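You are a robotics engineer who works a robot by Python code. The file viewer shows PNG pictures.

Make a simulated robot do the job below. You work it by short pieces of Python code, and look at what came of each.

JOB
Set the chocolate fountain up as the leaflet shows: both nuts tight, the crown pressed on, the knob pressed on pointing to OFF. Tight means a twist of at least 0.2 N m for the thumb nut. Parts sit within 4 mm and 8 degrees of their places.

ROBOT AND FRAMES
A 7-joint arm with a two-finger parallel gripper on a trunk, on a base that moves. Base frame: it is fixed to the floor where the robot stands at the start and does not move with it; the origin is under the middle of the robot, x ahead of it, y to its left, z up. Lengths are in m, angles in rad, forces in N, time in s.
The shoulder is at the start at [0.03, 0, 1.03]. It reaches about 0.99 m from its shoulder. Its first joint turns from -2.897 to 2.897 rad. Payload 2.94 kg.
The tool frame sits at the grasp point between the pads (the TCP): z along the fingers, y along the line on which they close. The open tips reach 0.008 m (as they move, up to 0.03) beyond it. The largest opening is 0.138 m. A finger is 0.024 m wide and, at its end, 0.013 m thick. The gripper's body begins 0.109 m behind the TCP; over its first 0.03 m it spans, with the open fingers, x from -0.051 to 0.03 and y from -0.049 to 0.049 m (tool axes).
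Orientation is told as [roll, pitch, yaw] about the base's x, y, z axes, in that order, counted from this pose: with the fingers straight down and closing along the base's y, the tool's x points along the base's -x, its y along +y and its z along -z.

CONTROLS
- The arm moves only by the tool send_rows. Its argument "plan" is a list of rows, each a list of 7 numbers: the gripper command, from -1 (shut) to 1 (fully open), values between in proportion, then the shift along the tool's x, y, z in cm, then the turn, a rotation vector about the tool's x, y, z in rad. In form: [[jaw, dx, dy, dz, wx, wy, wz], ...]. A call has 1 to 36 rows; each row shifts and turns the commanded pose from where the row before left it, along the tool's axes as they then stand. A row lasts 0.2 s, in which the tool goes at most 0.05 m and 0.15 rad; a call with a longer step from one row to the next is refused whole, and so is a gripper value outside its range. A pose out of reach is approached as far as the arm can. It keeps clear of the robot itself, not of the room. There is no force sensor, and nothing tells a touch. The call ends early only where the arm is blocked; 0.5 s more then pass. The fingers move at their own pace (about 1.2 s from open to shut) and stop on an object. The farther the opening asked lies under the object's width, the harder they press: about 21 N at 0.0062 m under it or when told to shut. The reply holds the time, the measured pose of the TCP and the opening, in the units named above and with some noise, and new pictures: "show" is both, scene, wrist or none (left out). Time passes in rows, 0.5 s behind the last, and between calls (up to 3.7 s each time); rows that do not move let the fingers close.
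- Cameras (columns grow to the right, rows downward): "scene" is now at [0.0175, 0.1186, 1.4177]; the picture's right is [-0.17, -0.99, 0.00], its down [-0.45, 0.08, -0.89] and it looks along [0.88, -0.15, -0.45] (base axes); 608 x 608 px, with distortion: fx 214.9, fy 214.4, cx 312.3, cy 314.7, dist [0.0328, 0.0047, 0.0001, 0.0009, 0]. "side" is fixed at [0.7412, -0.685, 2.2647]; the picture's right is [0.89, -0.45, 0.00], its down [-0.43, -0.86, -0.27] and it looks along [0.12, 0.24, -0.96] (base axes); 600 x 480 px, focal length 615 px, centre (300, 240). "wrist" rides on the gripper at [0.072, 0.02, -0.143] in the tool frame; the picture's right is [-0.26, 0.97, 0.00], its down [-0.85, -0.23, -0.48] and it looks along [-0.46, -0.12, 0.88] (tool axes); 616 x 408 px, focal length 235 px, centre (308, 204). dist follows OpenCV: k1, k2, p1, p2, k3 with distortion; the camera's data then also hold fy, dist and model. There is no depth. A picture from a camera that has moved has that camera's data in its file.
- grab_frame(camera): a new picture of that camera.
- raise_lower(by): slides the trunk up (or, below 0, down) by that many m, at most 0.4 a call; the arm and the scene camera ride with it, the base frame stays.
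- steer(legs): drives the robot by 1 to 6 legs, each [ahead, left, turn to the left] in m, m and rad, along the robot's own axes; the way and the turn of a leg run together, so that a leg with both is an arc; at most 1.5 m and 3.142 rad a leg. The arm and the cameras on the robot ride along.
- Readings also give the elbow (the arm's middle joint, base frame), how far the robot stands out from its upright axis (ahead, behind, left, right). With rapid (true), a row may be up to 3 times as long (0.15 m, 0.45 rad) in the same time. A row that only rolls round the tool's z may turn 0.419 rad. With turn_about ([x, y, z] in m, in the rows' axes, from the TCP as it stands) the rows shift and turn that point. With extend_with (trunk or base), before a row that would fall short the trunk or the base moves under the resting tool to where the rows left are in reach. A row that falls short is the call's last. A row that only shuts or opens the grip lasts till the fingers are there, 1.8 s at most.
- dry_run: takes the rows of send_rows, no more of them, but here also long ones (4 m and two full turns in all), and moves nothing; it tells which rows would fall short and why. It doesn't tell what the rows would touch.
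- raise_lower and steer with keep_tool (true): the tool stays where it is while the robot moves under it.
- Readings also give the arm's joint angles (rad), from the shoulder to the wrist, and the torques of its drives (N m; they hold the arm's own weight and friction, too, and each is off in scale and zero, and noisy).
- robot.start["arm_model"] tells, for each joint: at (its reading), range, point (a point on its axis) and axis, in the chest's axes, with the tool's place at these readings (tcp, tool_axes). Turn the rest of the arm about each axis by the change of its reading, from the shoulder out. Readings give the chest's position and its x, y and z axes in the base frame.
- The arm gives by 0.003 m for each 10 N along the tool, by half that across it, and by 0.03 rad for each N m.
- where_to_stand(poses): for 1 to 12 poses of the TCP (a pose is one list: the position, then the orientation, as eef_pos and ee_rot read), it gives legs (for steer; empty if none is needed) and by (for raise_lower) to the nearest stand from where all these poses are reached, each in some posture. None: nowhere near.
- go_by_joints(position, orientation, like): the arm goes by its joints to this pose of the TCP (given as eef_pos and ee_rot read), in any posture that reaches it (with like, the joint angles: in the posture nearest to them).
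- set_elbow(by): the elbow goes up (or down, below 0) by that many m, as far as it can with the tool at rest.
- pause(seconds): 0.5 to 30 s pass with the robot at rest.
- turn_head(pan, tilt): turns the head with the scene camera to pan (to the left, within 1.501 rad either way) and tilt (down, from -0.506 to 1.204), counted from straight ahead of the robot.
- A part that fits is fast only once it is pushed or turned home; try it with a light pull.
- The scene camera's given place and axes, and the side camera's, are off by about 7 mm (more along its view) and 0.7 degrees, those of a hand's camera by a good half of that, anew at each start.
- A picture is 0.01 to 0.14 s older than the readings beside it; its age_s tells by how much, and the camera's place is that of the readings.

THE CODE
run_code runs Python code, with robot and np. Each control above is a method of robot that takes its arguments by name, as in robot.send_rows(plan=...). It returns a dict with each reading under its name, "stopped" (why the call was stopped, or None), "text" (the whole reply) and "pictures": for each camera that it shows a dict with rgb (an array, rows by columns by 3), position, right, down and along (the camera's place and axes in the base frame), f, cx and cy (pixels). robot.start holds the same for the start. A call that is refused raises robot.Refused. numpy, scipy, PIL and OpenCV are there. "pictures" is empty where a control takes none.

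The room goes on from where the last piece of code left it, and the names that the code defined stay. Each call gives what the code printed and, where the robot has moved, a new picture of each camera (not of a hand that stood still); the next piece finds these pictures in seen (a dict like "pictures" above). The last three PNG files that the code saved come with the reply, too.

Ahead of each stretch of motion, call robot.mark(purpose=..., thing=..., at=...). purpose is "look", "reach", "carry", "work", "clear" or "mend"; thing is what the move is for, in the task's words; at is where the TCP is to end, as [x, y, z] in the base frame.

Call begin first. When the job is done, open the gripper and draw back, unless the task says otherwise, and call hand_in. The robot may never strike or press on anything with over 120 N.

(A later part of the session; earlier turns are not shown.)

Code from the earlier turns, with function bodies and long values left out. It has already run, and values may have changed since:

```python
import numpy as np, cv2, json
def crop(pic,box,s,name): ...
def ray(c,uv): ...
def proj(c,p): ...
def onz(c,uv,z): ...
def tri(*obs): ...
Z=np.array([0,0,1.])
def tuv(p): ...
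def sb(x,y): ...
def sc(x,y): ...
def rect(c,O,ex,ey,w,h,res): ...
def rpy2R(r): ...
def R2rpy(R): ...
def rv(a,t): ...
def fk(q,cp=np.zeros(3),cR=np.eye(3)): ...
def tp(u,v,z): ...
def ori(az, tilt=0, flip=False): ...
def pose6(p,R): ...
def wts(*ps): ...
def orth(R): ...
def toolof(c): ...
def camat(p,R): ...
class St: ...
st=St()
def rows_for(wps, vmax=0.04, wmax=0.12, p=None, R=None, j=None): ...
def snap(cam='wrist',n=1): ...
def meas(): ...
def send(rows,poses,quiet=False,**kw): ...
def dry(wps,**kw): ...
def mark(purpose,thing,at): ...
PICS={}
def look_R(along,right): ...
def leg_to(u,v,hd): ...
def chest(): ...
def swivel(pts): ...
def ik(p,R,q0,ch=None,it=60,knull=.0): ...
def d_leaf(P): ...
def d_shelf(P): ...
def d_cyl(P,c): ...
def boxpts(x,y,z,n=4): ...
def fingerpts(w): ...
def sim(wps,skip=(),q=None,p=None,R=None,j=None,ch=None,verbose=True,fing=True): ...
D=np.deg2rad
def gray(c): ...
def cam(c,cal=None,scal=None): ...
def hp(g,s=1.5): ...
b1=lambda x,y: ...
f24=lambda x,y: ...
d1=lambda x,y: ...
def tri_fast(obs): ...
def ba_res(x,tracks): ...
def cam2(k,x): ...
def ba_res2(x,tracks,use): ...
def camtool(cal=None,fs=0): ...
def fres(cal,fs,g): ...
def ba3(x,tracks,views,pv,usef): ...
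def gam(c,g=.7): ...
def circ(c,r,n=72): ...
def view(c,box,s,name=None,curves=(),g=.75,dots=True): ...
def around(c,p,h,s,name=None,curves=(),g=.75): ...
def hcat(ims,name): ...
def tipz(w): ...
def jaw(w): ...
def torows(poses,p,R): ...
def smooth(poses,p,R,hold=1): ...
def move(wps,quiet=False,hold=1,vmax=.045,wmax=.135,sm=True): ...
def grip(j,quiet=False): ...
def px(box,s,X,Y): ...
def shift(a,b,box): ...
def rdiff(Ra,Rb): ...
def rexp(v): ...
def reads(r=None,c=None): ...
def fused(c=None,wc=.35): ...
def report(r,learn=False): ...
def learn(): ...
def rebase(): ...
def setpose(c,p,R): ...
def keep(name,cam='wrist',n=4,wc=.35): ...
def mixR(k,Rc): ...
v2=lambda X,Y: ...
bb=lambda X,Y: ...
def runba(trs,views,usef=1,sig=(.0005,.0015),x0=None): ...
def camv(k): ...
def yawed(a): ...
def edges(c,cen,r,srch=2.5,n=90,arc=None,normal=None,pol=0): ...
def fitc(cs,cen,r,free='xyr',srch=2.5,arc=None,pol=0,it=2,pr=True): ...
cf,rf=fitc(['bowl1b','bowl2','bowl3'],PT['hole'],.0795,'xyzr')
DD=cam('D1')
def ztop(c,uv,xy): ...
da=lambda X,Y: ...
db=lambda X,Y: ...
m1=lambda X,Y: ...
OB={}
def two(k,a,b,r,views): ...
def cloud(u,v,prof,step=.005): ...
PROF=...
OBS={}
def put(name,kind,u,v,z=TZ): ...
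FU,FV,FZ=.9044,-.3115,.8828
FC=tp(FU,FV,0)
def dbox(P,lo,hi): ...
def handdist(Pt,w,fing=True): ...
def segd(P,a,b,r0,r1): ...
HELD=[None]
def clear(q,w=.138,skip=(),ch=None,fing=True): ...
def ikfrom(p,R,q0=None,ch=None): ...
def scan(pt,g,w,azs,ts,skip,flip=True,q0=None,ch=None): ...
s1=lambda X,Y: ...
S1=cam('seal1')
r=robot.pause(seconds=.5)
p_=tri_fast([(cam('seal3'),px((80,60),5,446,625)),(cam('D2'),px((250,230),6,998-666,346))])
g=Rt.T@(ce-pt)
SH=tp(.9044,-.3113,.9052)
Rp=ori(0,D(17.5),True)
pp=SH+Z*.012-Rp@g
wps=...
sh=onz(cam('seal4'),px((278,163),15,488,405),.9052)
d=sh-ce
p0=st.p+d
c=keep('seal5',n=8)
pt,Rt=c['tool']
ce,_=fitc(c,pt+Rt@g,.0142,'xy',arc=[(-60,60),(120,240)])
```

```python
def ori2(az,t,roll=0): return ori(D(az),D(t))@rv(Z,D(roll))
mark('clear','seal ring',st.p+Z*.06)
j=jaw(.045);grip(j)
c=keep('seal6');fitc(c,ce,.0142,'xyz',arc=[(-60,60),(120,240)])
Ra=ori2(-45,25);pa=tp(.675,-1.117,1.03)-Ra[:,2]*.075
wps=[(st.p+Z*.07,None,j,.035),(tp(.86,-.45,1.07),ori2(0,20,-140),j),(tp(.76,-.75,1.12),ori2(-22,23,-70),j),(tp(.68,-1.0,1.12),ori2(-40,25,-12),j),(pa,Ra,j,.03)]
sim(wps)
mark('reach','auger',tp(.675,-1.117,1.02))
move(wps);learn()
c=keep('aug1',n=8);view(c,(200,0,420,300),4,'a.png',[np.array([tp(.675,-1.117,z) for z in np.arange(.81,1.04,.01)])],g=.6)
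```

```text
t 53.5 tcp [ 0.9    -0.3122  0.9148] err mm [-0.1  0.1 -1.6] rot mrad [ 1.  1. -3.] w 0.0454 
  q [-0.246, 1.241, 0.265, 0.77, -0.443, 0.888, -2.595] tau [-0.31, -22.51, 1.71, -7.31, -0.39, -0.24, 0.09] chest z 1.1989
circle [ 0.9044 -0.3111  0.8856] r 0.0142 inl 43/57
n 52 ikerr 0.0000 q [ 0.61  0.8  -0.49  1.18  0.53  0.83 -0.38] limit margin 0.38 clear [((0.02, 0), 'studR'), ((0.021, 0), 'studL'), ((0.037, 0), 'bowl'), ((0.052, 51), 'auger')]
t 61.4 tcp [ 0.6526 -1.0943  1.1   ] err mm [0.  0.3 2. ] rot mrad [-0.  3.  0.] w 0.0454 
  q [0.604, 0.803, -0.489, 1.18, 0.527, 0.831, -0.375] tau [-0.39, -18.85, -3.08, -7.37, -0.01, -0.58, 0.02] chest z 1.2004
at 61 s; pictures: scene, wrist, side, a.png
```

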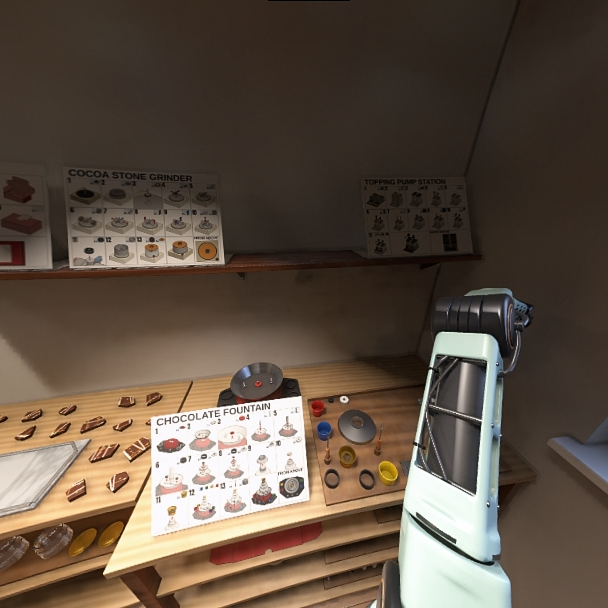

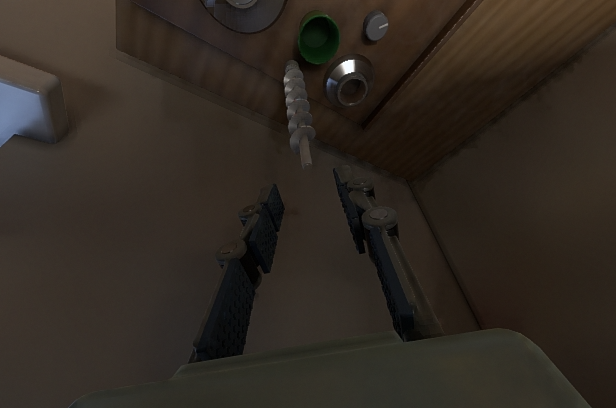

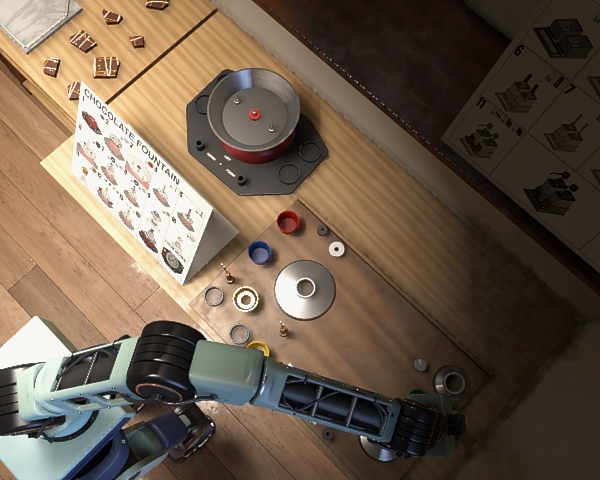

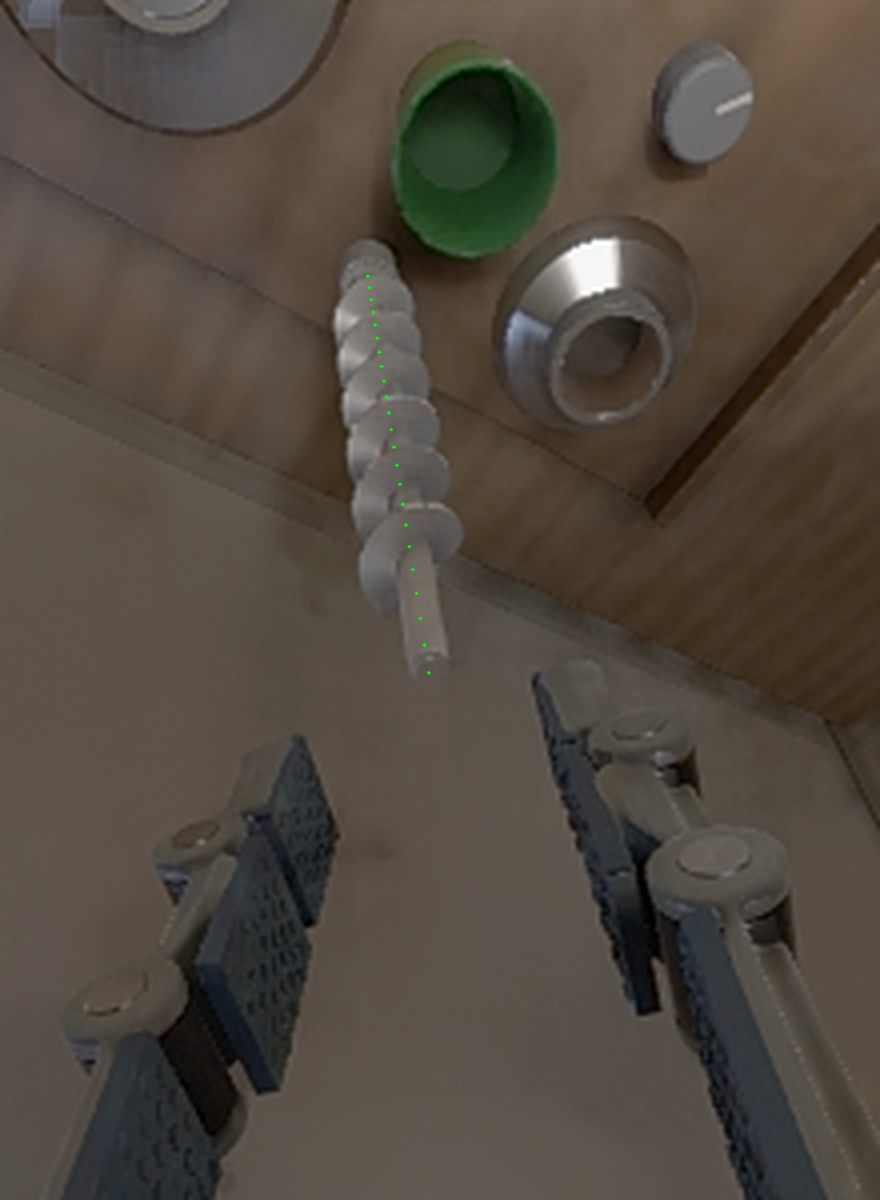

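```python
st.p=st.p+Z*.0012;st.cz=1.2003
_send=send
def send(rows,poses,quiet=False,**kw):
    for i in range(0,len(rows),36):
        r=robot.send_rows(plan=rows[i:i+36],**kw);st.last=r
        st.p,st.R,st.j=poses[min(i+35,len(rows)-1)]
        if r['stopped']:
            print('STOPPED',r['text']);report(r);raise RuntimeError('stopped')
    dz=r['chest position'][2]-st.cz
    if abs(dz)>.0006: st.p=st.p+Z*dz;st.cz+=dz
    if not quiet: report(r)
    return r
c=keep('aug1',n=12);A1=cam('aug1');a1=lambda X,Y:px((200,0),4,X,Y)
at=tri_fast([(A1,a1(428,665)),(DD,db(1146,493))]);print(tuv(at),proj(A1,at)-a1(428,665),proj(DD,at)-db(1146,493))
OB['green']=fitc([A1,DD],tp(.6774,-1.0567,.852),.026,'xyzr',srch=1.5)
OB['tierS']=fitc([A1,DD,camv('bowl1b')],tri_fast([(A1,a1(610,360)),(DD,db(1138,258))]),.0237,'xyzr',srch=1.5)
OB['knob']=fitc([A1,DD,camv('bowl1b'),cam('bowl2'),cam('bowl3')],tri_fast([(A1,a1(707,110)),(DD,db(932,150))]),.015,'xyzr',srch=1.2)
hcat([view(c,(275,50,315,100),14,None,[circ(np.r_[at[:2],.81],.011,36),circ(np.r_[at[:2],.83],.011,36)],g=.5),view(c,(280,120,330,175),14,None,[circ(at,.005,18),circ(at-Z*.04,.005,18)],g=.5)],'a.png')
```

```text
[ 0.6716 -1.112   1.0341] [ 0.3177 -0.0401] [-0.0191  0.2628]
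circle [ 0.676 -1.056  0.863] r 0.0257 inl 118/125
circle [ 0.7658 -1.0899  0.8355] r 0.0242 inl 121/167
circle [ 0.7441 -1.0088  0.8315] r 0.0143 inl 173/279
at 61 s; pictures: a.png
```

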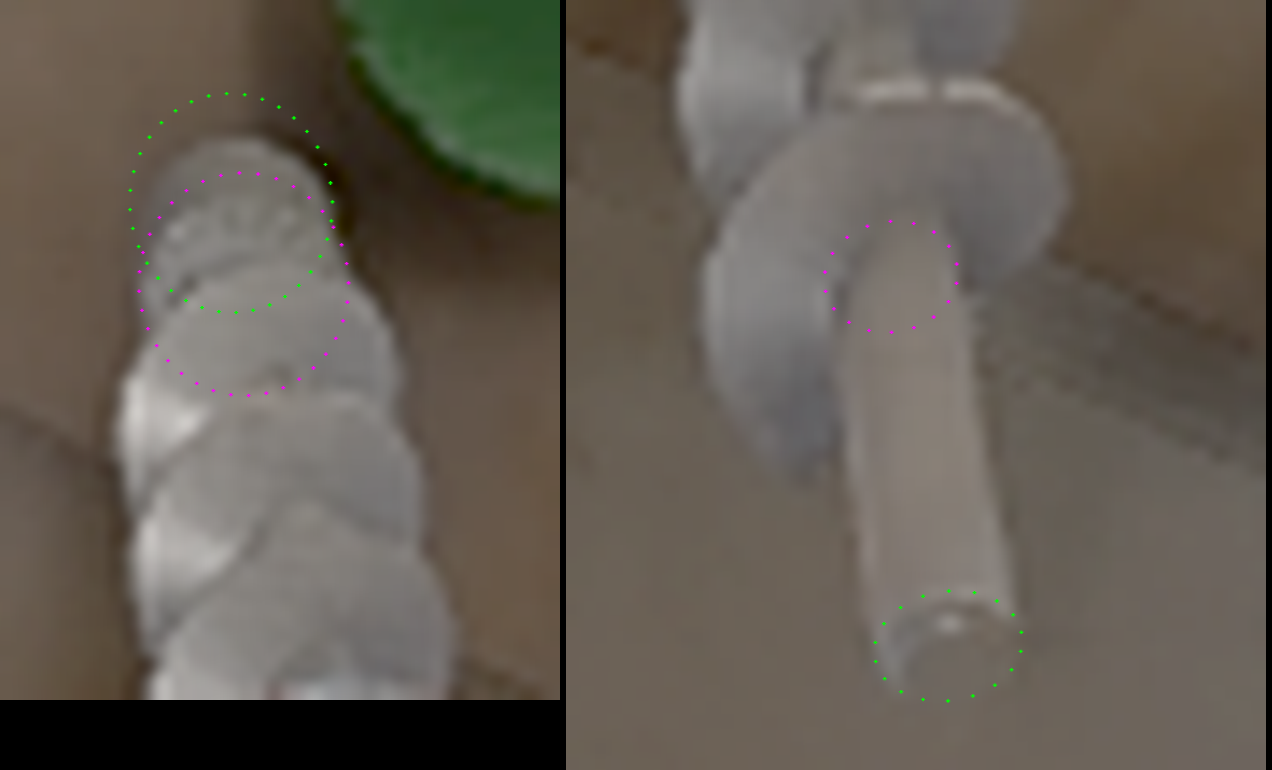

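```python
ab,rh=fitc([A1],onz(A1,px((275,50),14,245,238),.81),.01,'xy',arc=[(60,210)],srch=1.5)
at=ztop(A1,px((280,120),14,953-566,660),ab);print(tuv(at));print(tuv(ztop(DD,db(1146,493),ab)),tuv(onz(DD,db(1010,492),.81)))
print('flight end',tuv(ztop(A1,px((280,120),14,895-566,250),ab)))
ag=np.r_[(ab[:2]+at[:2])/2,at[2]]
ga=np.array([0,0,.016]);pa=ag-Z*.016-Ra@ga;print(tuv(pa))
sim([(pa,Ra,jaw(.045))],skip=())
move([(pa-Ra[:,2]*.012,Ra,None,.025),(pa,Ra,None,.01)]);learn()
c=keep('aug2',n=12);view(c,(240,20,380,240),5,'a.png',[circ(ab,.01,24),circ(at,.0047,18)],g=.5)
```

```text
circle [ 0.6739 -1.1144  0.81  ] r 0.0100 inl 30/33
[ 0.6738 -1.1145  1.0319]
[ 0.6742 -1.1142  1.0203] [ 0.6721 -1.1153  0.81  ]
flight end [ 0.6742 -1.1142  0.9864]
[ 0.6691 -1.1097  1.0304]
n 4 ikerr 0.0000 q [ 0.64  0.94 -0.45  1.12  0.57  0.75 -0.39] limit margin 1.09 clear [((0.011, 3), 'auger')]
t 63.1 tcp [ 0.6699 -1.1094  1.0303] err mm [ 0.8  0.3 -0.1] rot mrad [-1.  3.  2.] w 0.0454 
  q [0.628, 0.946, -0.471, 1.117, 0.588, 0.756, -0.401] tau [0.03, -20.39, -2.83, -7.18, 0.07, -0.48, 0.08] chest z 1.1998
at 63 s; pictures: scene, wrist, side, a.png
```

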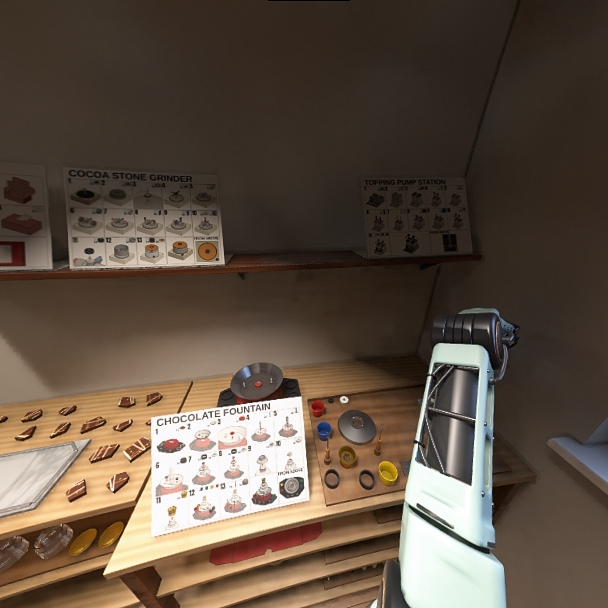

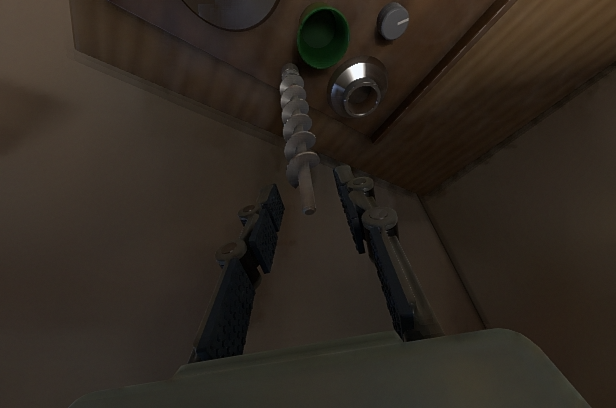

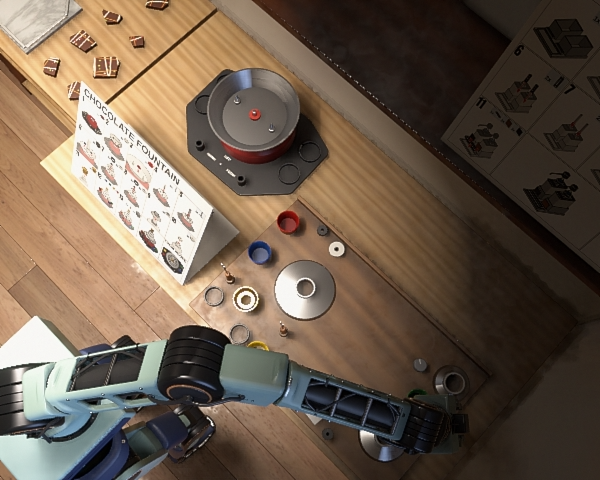

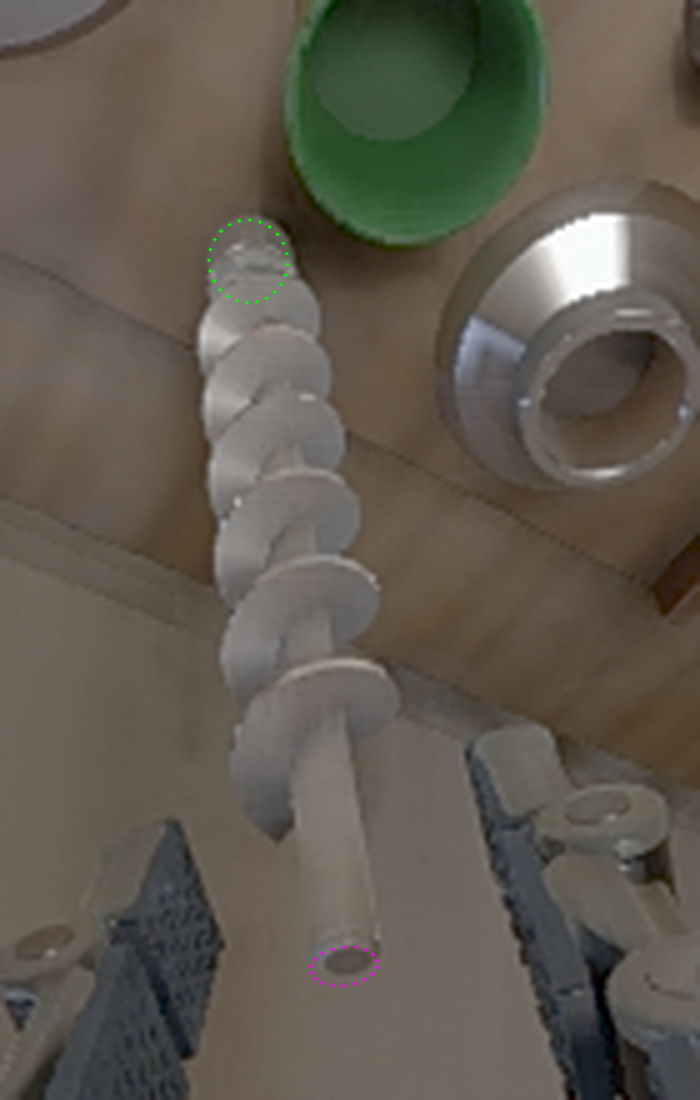

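```python
A2=cam('aug2');at=tri_fast([(A1,px((280,120),14,953-566,660)),(A2,px((240,20),5,347,960))]);print(tuv(at))
ab2,_=fitc([A2],ab,.01,'xy',arc=[(60,210)],srch=1.5)
grip(-1);c=keep('aug3',n=12)
mark('carry','auger',tp(.90,-.31,1.11))
move([(st.p+Z*.015,None,-1,.01),(st.p+Z*.07,None,-1,.03)]);c2=keep('aug4',n=12)
hcat([view(k,(260,45,350,230),6,None,[],g=.5) for k in['aug2','aug3','aug4']],'a.png')
```

```text
[ 0.6762 -1.1172  1.0282]
circle [ 0.6736 -1.1133  0.81  ] r 0.0100 inl 35/37
t 64.1 tcp [ 0.67   -1.1092  1.0302] err mm [ 0.8  0.5 -0.1] rot mrad [-0.  2.  2.] w 0.0098 
  q [0.628, 0.946, -0.469, 1.117, 0.588, 0.756, -0.401] tau [-0.08, -20.41, -3.09, -7.44, 0.05, -0.5, 0.01] chest z 1.1998
t 65.9 tcp [ 0.6682 -1.11    1.0989] err mm [-1.  -0.3 -1.5] rot mrad [-1.  3.  1.] w 0.0098 
  q [0.627, 0.88, -0.503, 1.04, 0.541, 0.892, -0.349] tau [-0.04, -20.03, -3.03, -7.42, 0.06, -0.65, 0.03] chest z 1.1998
at 66 s; pictures: scene, wrist, side, a.png
```

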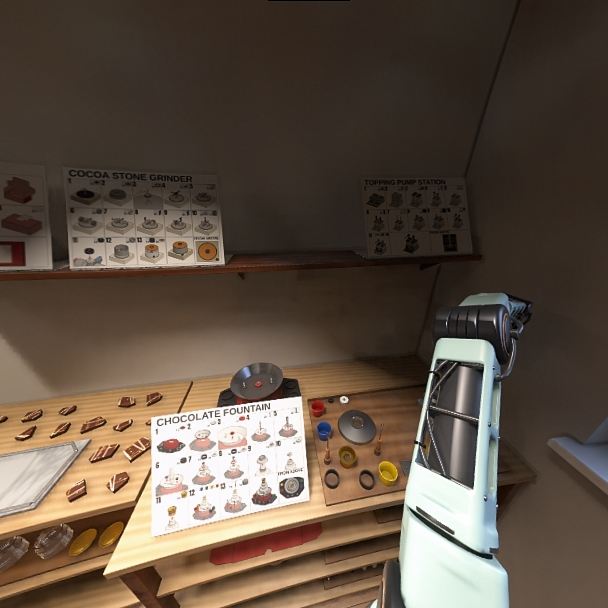

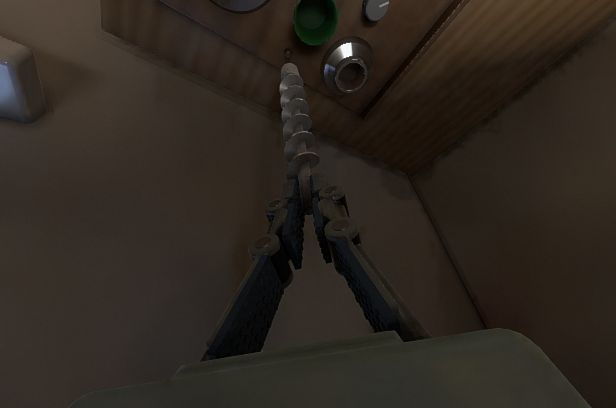

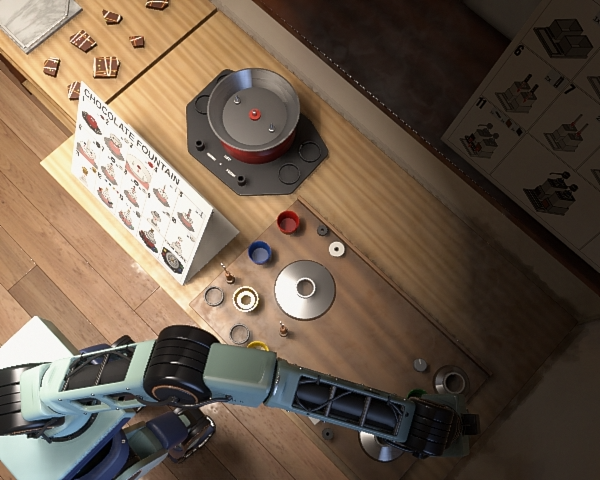

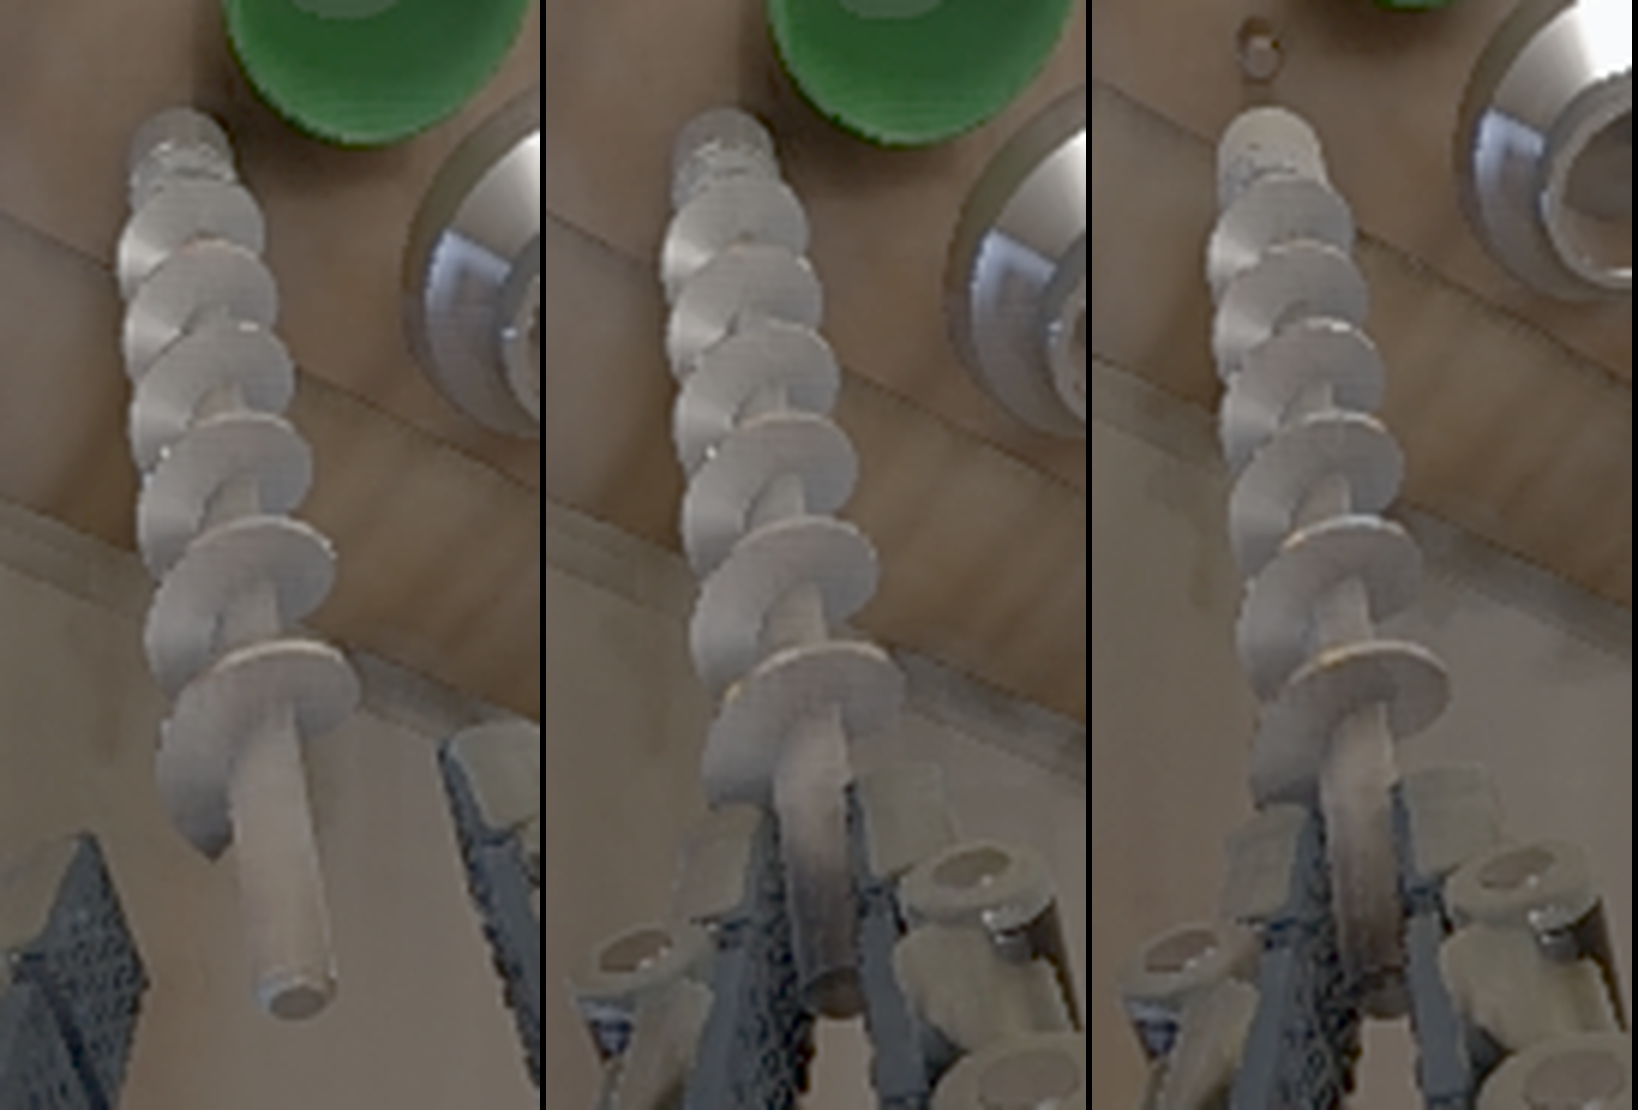

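```python
pt,Rt=PICS['aug3']['tool'];abf,_=fitc('aug3',ab2,.01,'xy',arc=[(60,210)],srch=1.5)
gb=Rt.T@(abf-pt);up_t=Rt.T@Z;print(gb)
pt4,Rt4=PICS['aug4']['tool'];x4,_=fitc('aug4',pt4+Rt4@gb,.01,'xy',arc=[(60,210)],srch=1.5);print(Rt4.T@(x4-pt4))
del OBS['auger']
SH=tp(.9046,-.3118,.9052)
HELD[0]=(cloud(0,0,[(.01,0),(.015,.03),(.015,.18)],.012)@Rt)+gb
Rp=rv(Z,D(60))@st.R;pp=SH+Z*.034-Rp@gb;print(tuv(pp))
wps=[(tp(.69,-1.03,1.15),yawed(D(5)),-1),(tp(.80,-.62,1.18),yawed(D(36)),-1),(pp+tp(-.01,-.04,.02),yawed(D(57)),-1),(pp,Rp,-1,.02)]
sim(wps,j=jaw(.01))
move(wps,vmax=.04);learn()
c=keep('aug5',n=12);pt,Rt=c['tool'];x5=pt+Rt@gb
view(c,(255,25,325,115),12,'a.png',[circ(x5,.01,36),circ(SH,.0045,24),circ(np.r_[SH[:2],.891],.014,36)],g=.7)
```

```text
circle [ 0.6734 -1.1132  0.81  ] r 0.0100 inl 35/37
[0.0879 0.0002 0.202 ]
circle [ 0.6717 -1.1138  0.8791] r 0.0100 inl 34/37
[ 0.0882 -0.0001  0.2019]
[ 0.8992 -0.3134  1.1595]
n 45 ikerr 0.0000 q [-0.43  0.86 -0.27  0.83  0.22  1.03 -0.03] limit margin 0.80 clear [((0.031, 37), 'bowl'), ((0.038, 0), 'green'), ((0.042, 43), 'shelf'), ((0.044, 42), 'studR'), ((0.052, 44), 'studL')]
t 71.6 tcp [ 0.8995 -0.3141  1.158 ] err mm [ 0.3 -0.7 -0.4] rot mrad [-0. -2.  0.] w 0.0098 
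  q [-0.422, 0.862, -0.258, 0.838, 0.208, 1.025, -0.03] tau [0.32, -19.73, -0.84, -8.33, -0.06, -0.47, 0.03] chest z 1.1993
at 72 s; pictures: scene, wrist, side, a.png
```

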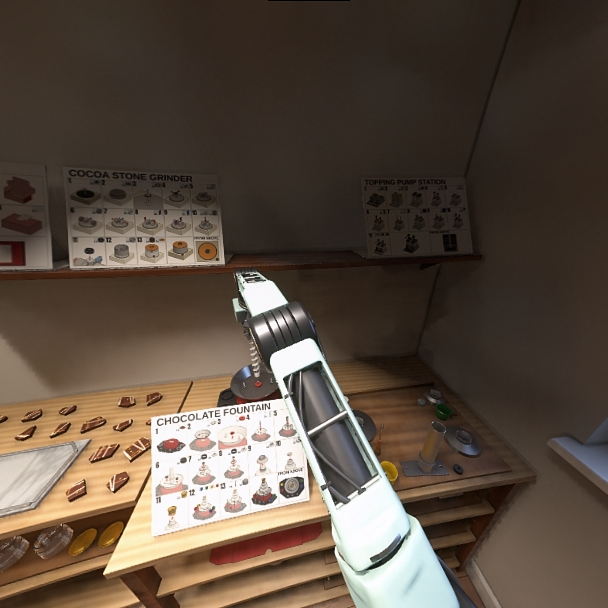

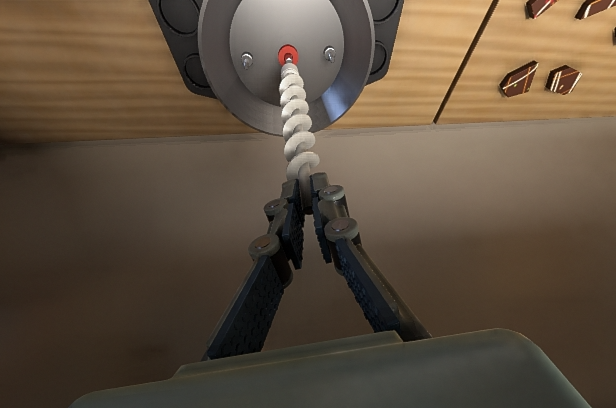

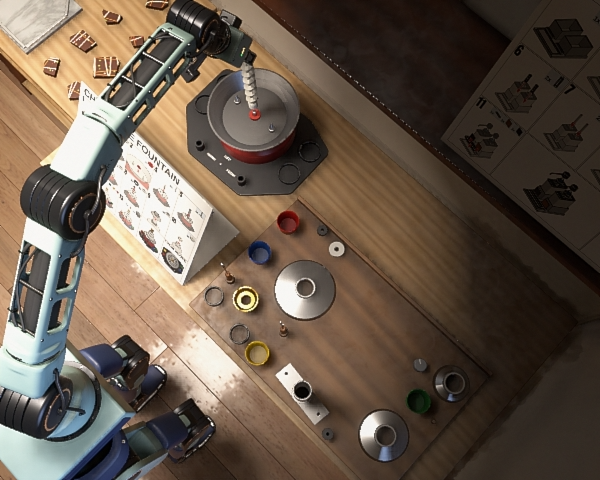

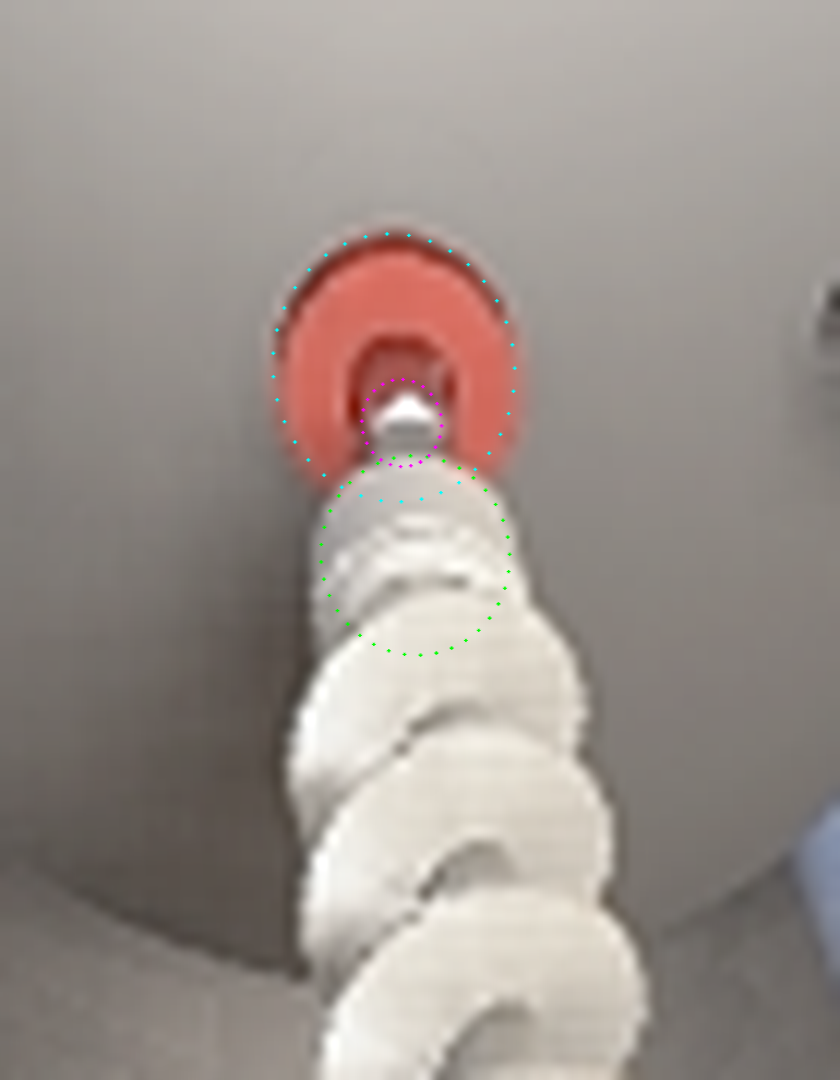

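```python
A5=cam('aug5');v5=lambda X,Y:px((255,25),12,X,Y)
red=dict(A5);rgb=A5['rgb'].astype(float);red['rgb']=np.repeat(np.clip((rgb[...,0]-rgb[...,1])*2,0,255)[...,None],3,2)
sc_,_=fitc([red],onz(A5,v5(402,382),.8908),.014,'xyr',arc=[(70,130),(260,320)],srch=1.5)
print('shaft top',tuv(onz(A5,v5(406,430),.9052)),'seal hole',tuv(onz(A5,v5(402,388),.8908)))
hb,hr=fitc([A5],x5,.01,'xyr',arc=[(110,280)],srch=1.5)
for s_,uv in((1,v5(247*0+330,60)),): pass
cbw,_=fitc([A5],FC+Z*FZ,rf,'xy',srch=2.5,arc=[(-90,120)])
hcat([view('aug4',(275,42,305,82),22,None,[circ(abf,.0045,18),circ(abf+Z*.014,.0045,18),circ(x4,.01,30)],g=.5),view(c,(272,40,306,80),22,None,[circ(sc_,.014,36),circ(hb,hr,30)],g=.8)],'a.png')
```

```text
circle [ 0.9063 -0.3114  0.8908] r 0.0148 inl 30/30
shaft top [ 0.9053 -0.3114  0.9052] seal hole [ 0.9063 -0.311   0.8908]
circle [ 0.9061 -0.3123  0.9379] r 0.0110 inl 42/42
circle [ 0.9059 -0.3106  0.8828] r 0.0797 inl 45/49
at 72 s; pictures: a.png
```

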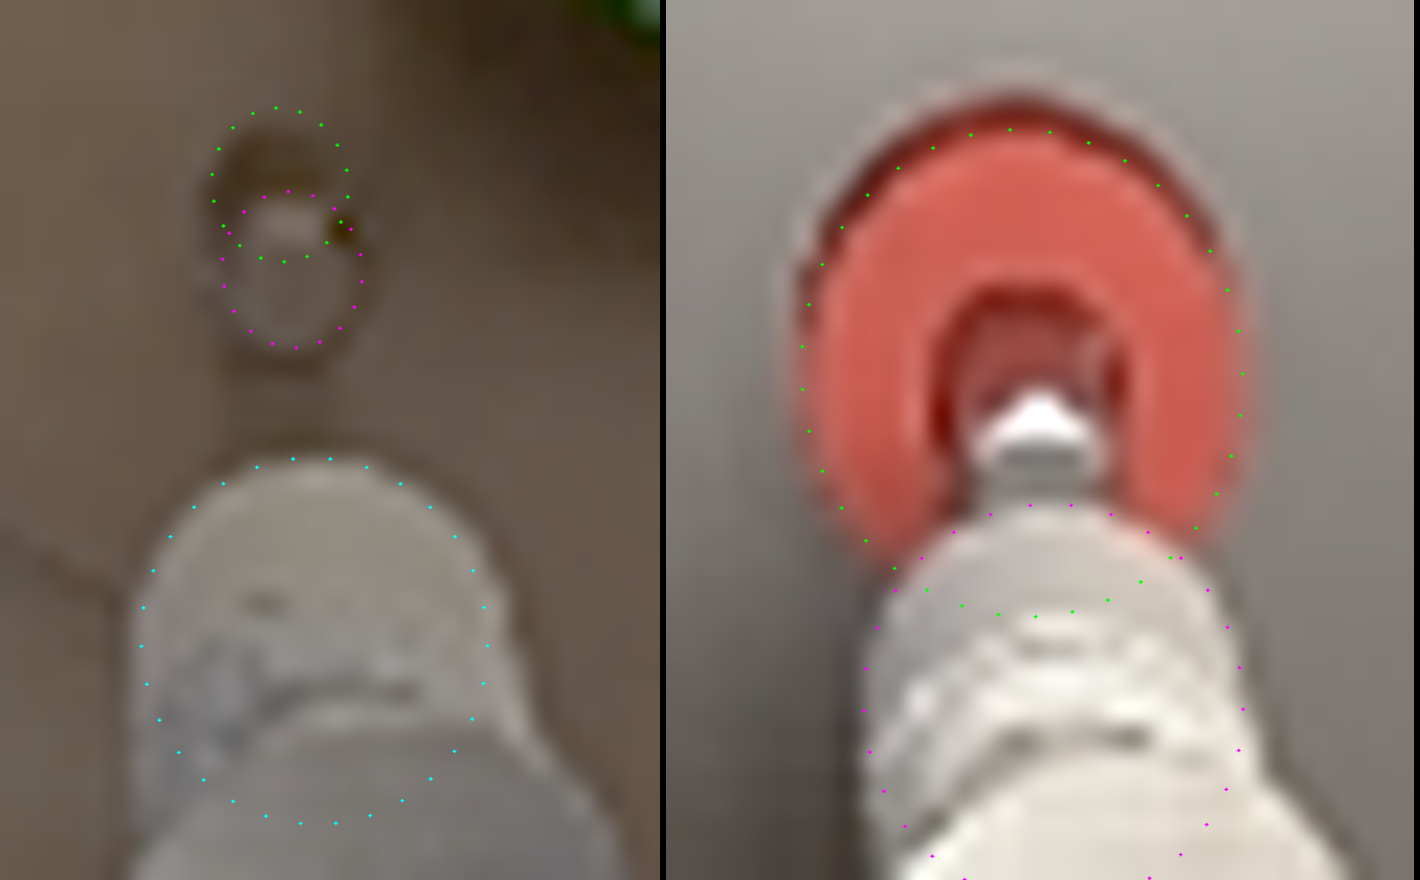

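```python
gb=Rt.T@(hb-pt)
p0=st.p+tp(-.0003,.0009,0)
move([(p0-Z*.028,None,-1,.012),(p0-Z*.040,None,-1,.004)])
c=keep('aug6',n=8);pt,Rt=c['tool'];x6=pt+Rt@gb;print(tuv(x6))
print(shift(PICS['aug5'],c,(278,85,312,135)))
view(c,(255,25,325,115),12,'a.png',[circ(x6,.011,36),circ(np.r_[sc_[:2],.891],.0145,36)],g=.7)
```

```text
t 73.4 tcp [ 0.8998 -0.3121  1.1176] err mm [ 0.8  0.6 -0.8] rot mrad [-0. -1.  1.] w 0.0098 
  q [-0.429, 0.878, -0.25, 0.922, 0.209, 0.925, -0.035] tau [-0.37, -20.93, -1.49, -8.12, -0.08, -0.51, 0.08] chest z 1.1993
[ 0.906  -0.3108  0.8976]
[0.0554 0.0375]
at 73 s; pictures: scene, wrist, side, a.png
```

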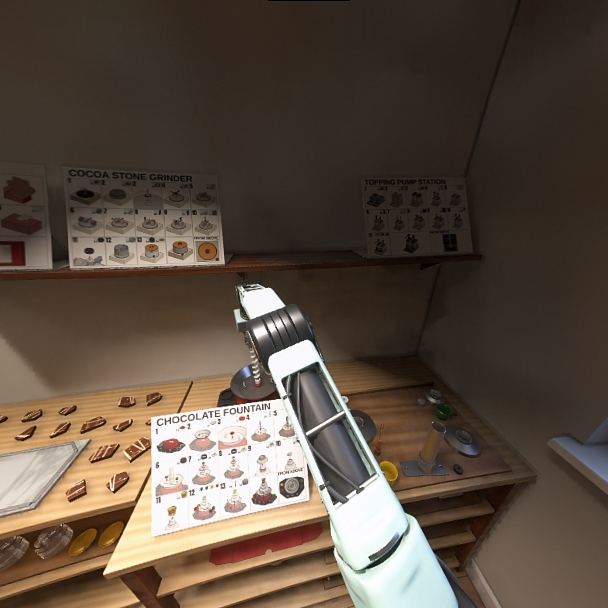

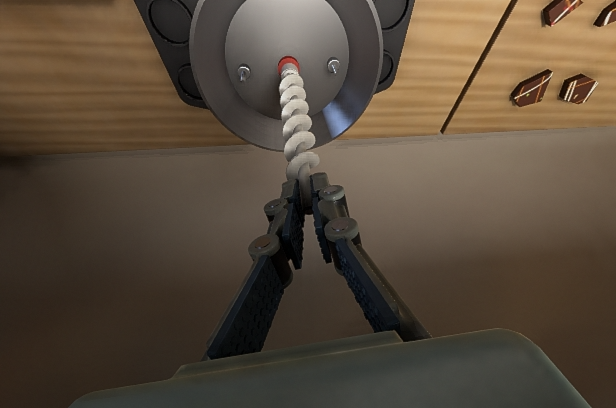

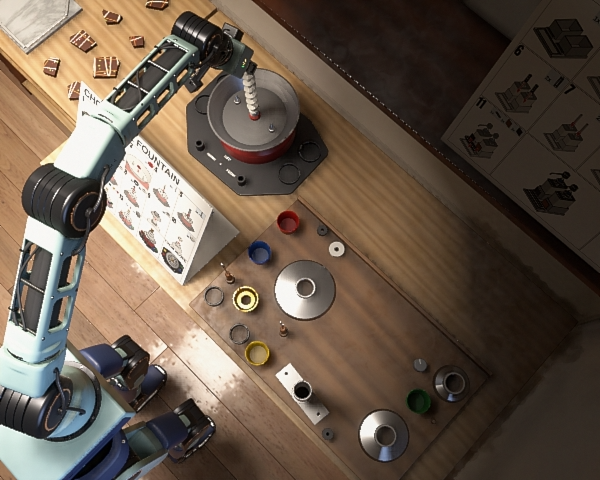

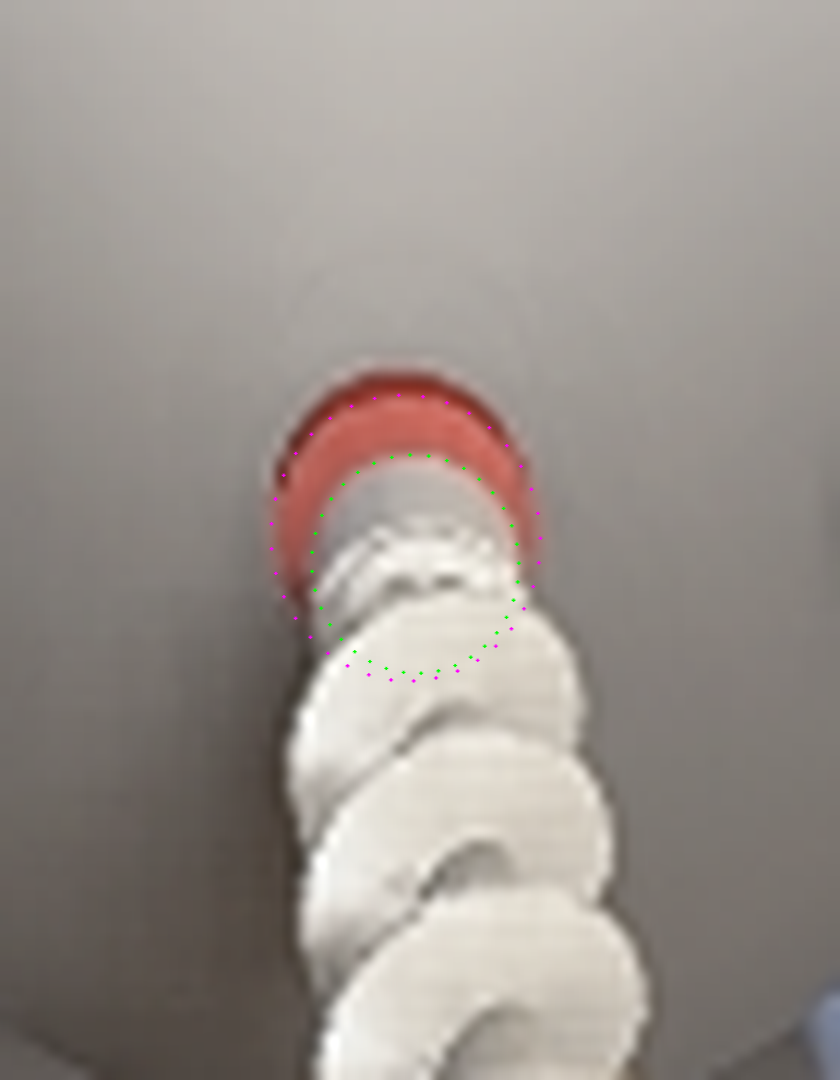

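```python
move([(st.p-Z*.0095,None,-1,.004)])
c=keep('aug7',n=8,wc=0);pt,Rt=c['tool'];x6=pt+Rt@gb;print(tuv(x6))
print(shift(PICS['aug5'],c,(278,85,312,135)))
view(c,(255,25,325,115),12,'a.png',[circ(x6,.011,36),circ(np.r_[sc_[:2],.891],.0145,36)],g=.7)
```

```text
t 74.7 tcp [ 0.8998 -0.3121  1.1088] err mm [ 0.8  0.5 -0.1] rot mrad [-0. -3. -0.] w 0.0098 
  q [-0.429, 0.883, -0.248, 0.935, 0.211, 0.904, -0.038] tau [0.08, -20.05, -1.47, -7.54, -0.13, -0.55, 0.07] chest z 1.1993
[ 0.9068 -0.3106  0.8885]
[0.0148 0.0145]
at 75 s; pictures: scene, wrist, side, a.png
```

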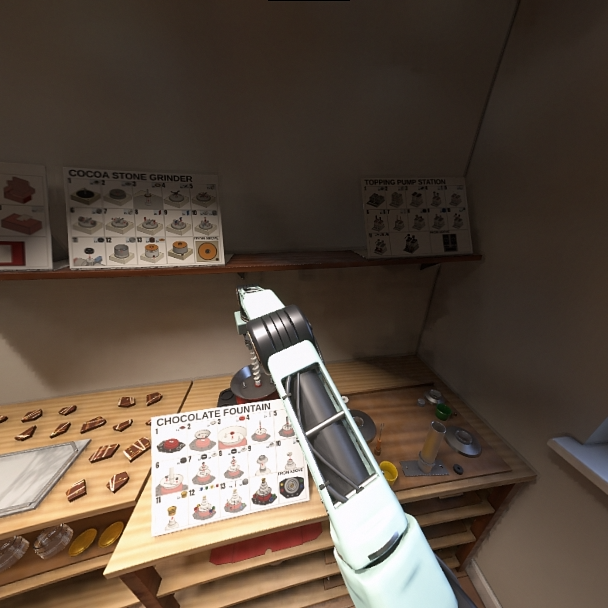

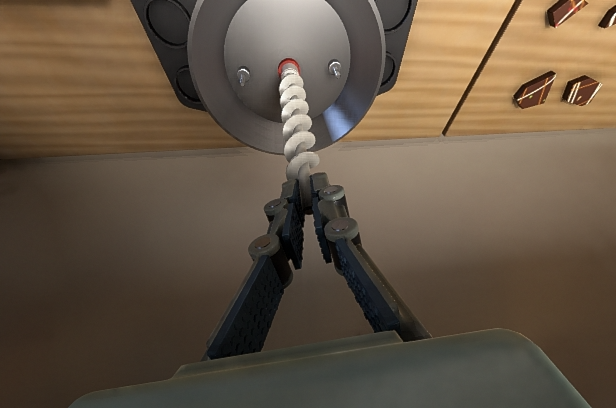

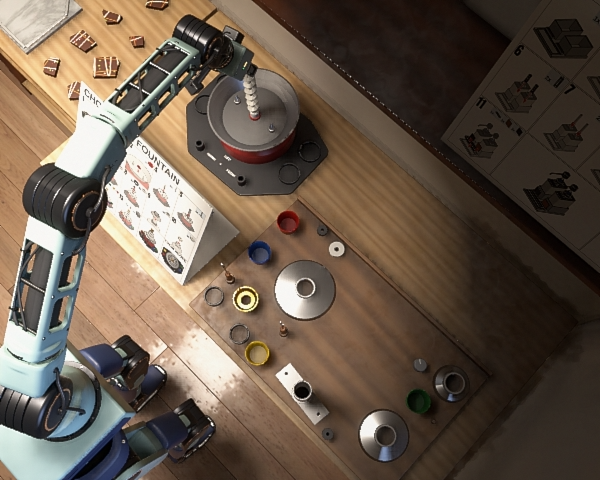

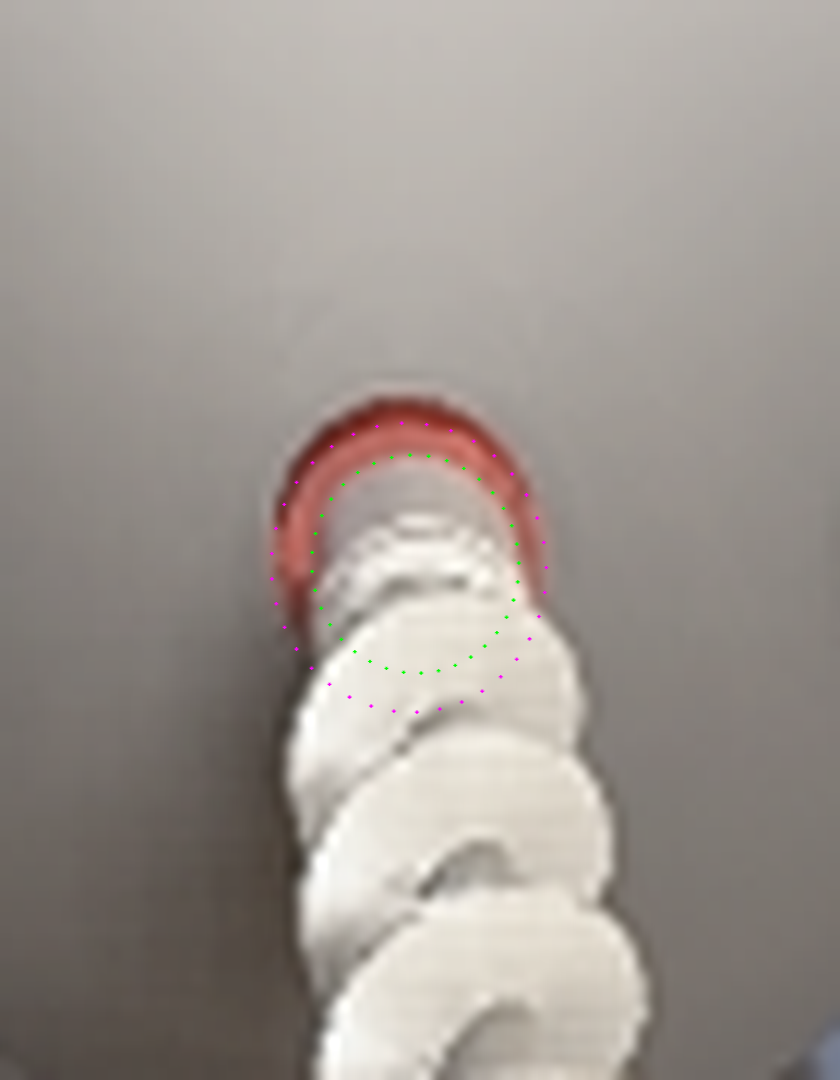

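```python
move([(st.p-Z*.002,None,-1,.003)],sm=False)
c=keep('aug8',n=4,wc=0);print(shift(PICS['aug5'],c,(278,85,312,135)),shift(PICS['aug7'],c,(225,50,260,95)))
```

```text
t 75.3 tcp [ 0.8995 -0.3122  1.1086] err mm [0.6 0.5 1.7] rot mrad [ 0. -4. -0.] w 0.0098 
  q [-0.429, 0.883, -0.246, 0.939, 0.211, 0.901, -0.038] tau [0.01, -17.69, -1.19, -5.86, -0.14, -0.04, -0.02] chest z 1.1993
[ 0.0073 -0.0222] [-0.142  -0.1573]
at 75 s; pictures: scene, wrist, side
```

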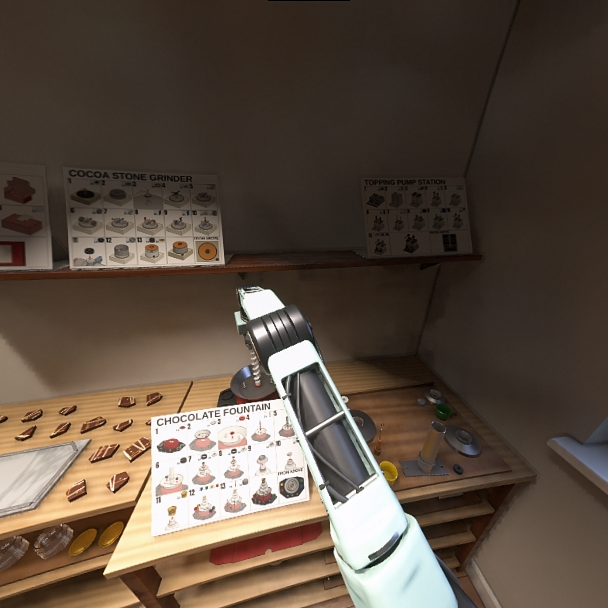

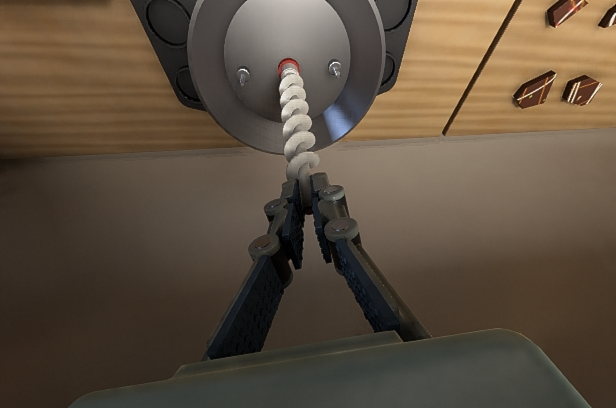

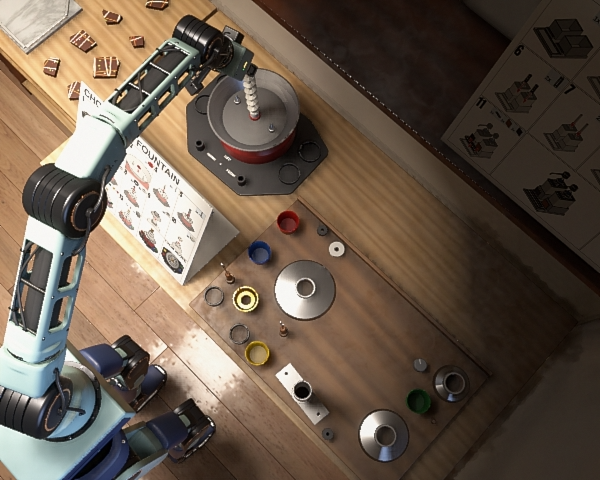

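```python
HELD[0]=None;j=jaw(.065)
mark('clear','auger',st.p-st.R[:,2]*.05)
grip(j);c=keep('aug9',n=8);learn()
put('auger','auger',.9050,-.3115,.889);PROF['tower']=[(.0195,0),(.0195,.21)];put('tower','tower',.5092,-.8583)
hcat([view(k,(260,45,350,230),6,None,[],g=.7) for k in['aug8','aug9']],'a.png')
TW=tp(.5092,-.8583,0);Rw=ori2(-6.6,40);gw=np.array([0,0,.012]);pw=TW+Z*.93-Rw@gw
wps=[(st.p-st.R[:,2]*.045,None,j,.03),(tp(.70,-.60,1.13),ori2(5,33),j),(tp(.49,-.82,1.06),ori2(-5,39),j),(pw-Rw[:,2]*.085,Rw,j,.03)]
q=sim(wps);sim([(pw,Rw,j)],q=q,p=wps[-1][0],R=Rw)
```

```text
t 76.3 tcp [ 0.8998 -0.3126  1.1071] err mm [ 0.9 -0.   0.2] rot mrad [ 1. -4. -1.] w 0.0655 
  q [-0.429, 0.881, -0.246, 0.948, 0.211, 0.894, -0.038] tau [-0.09, -20.14, -1.26, -8.12, -0.1, -0.6, 0.03] chest z 1.1993
n 38 ikerr 0.0000 q [ 0.79  0.36 -0.5   2.47  1.61  0.78 -2.57] limit margin 0.10 clear [((0.0, 35), 'tower'), ((0.027, 0), 'auger')]
n 5 ikerr 0.0000 q [ 0.74  0.61 -0.39  2.37  1.92  0.8  -2.73] limit margin 0.11 clear [((0.013, 4), 'tower')]
at 76 s; pictures: scene, wrist, side, a.png
```

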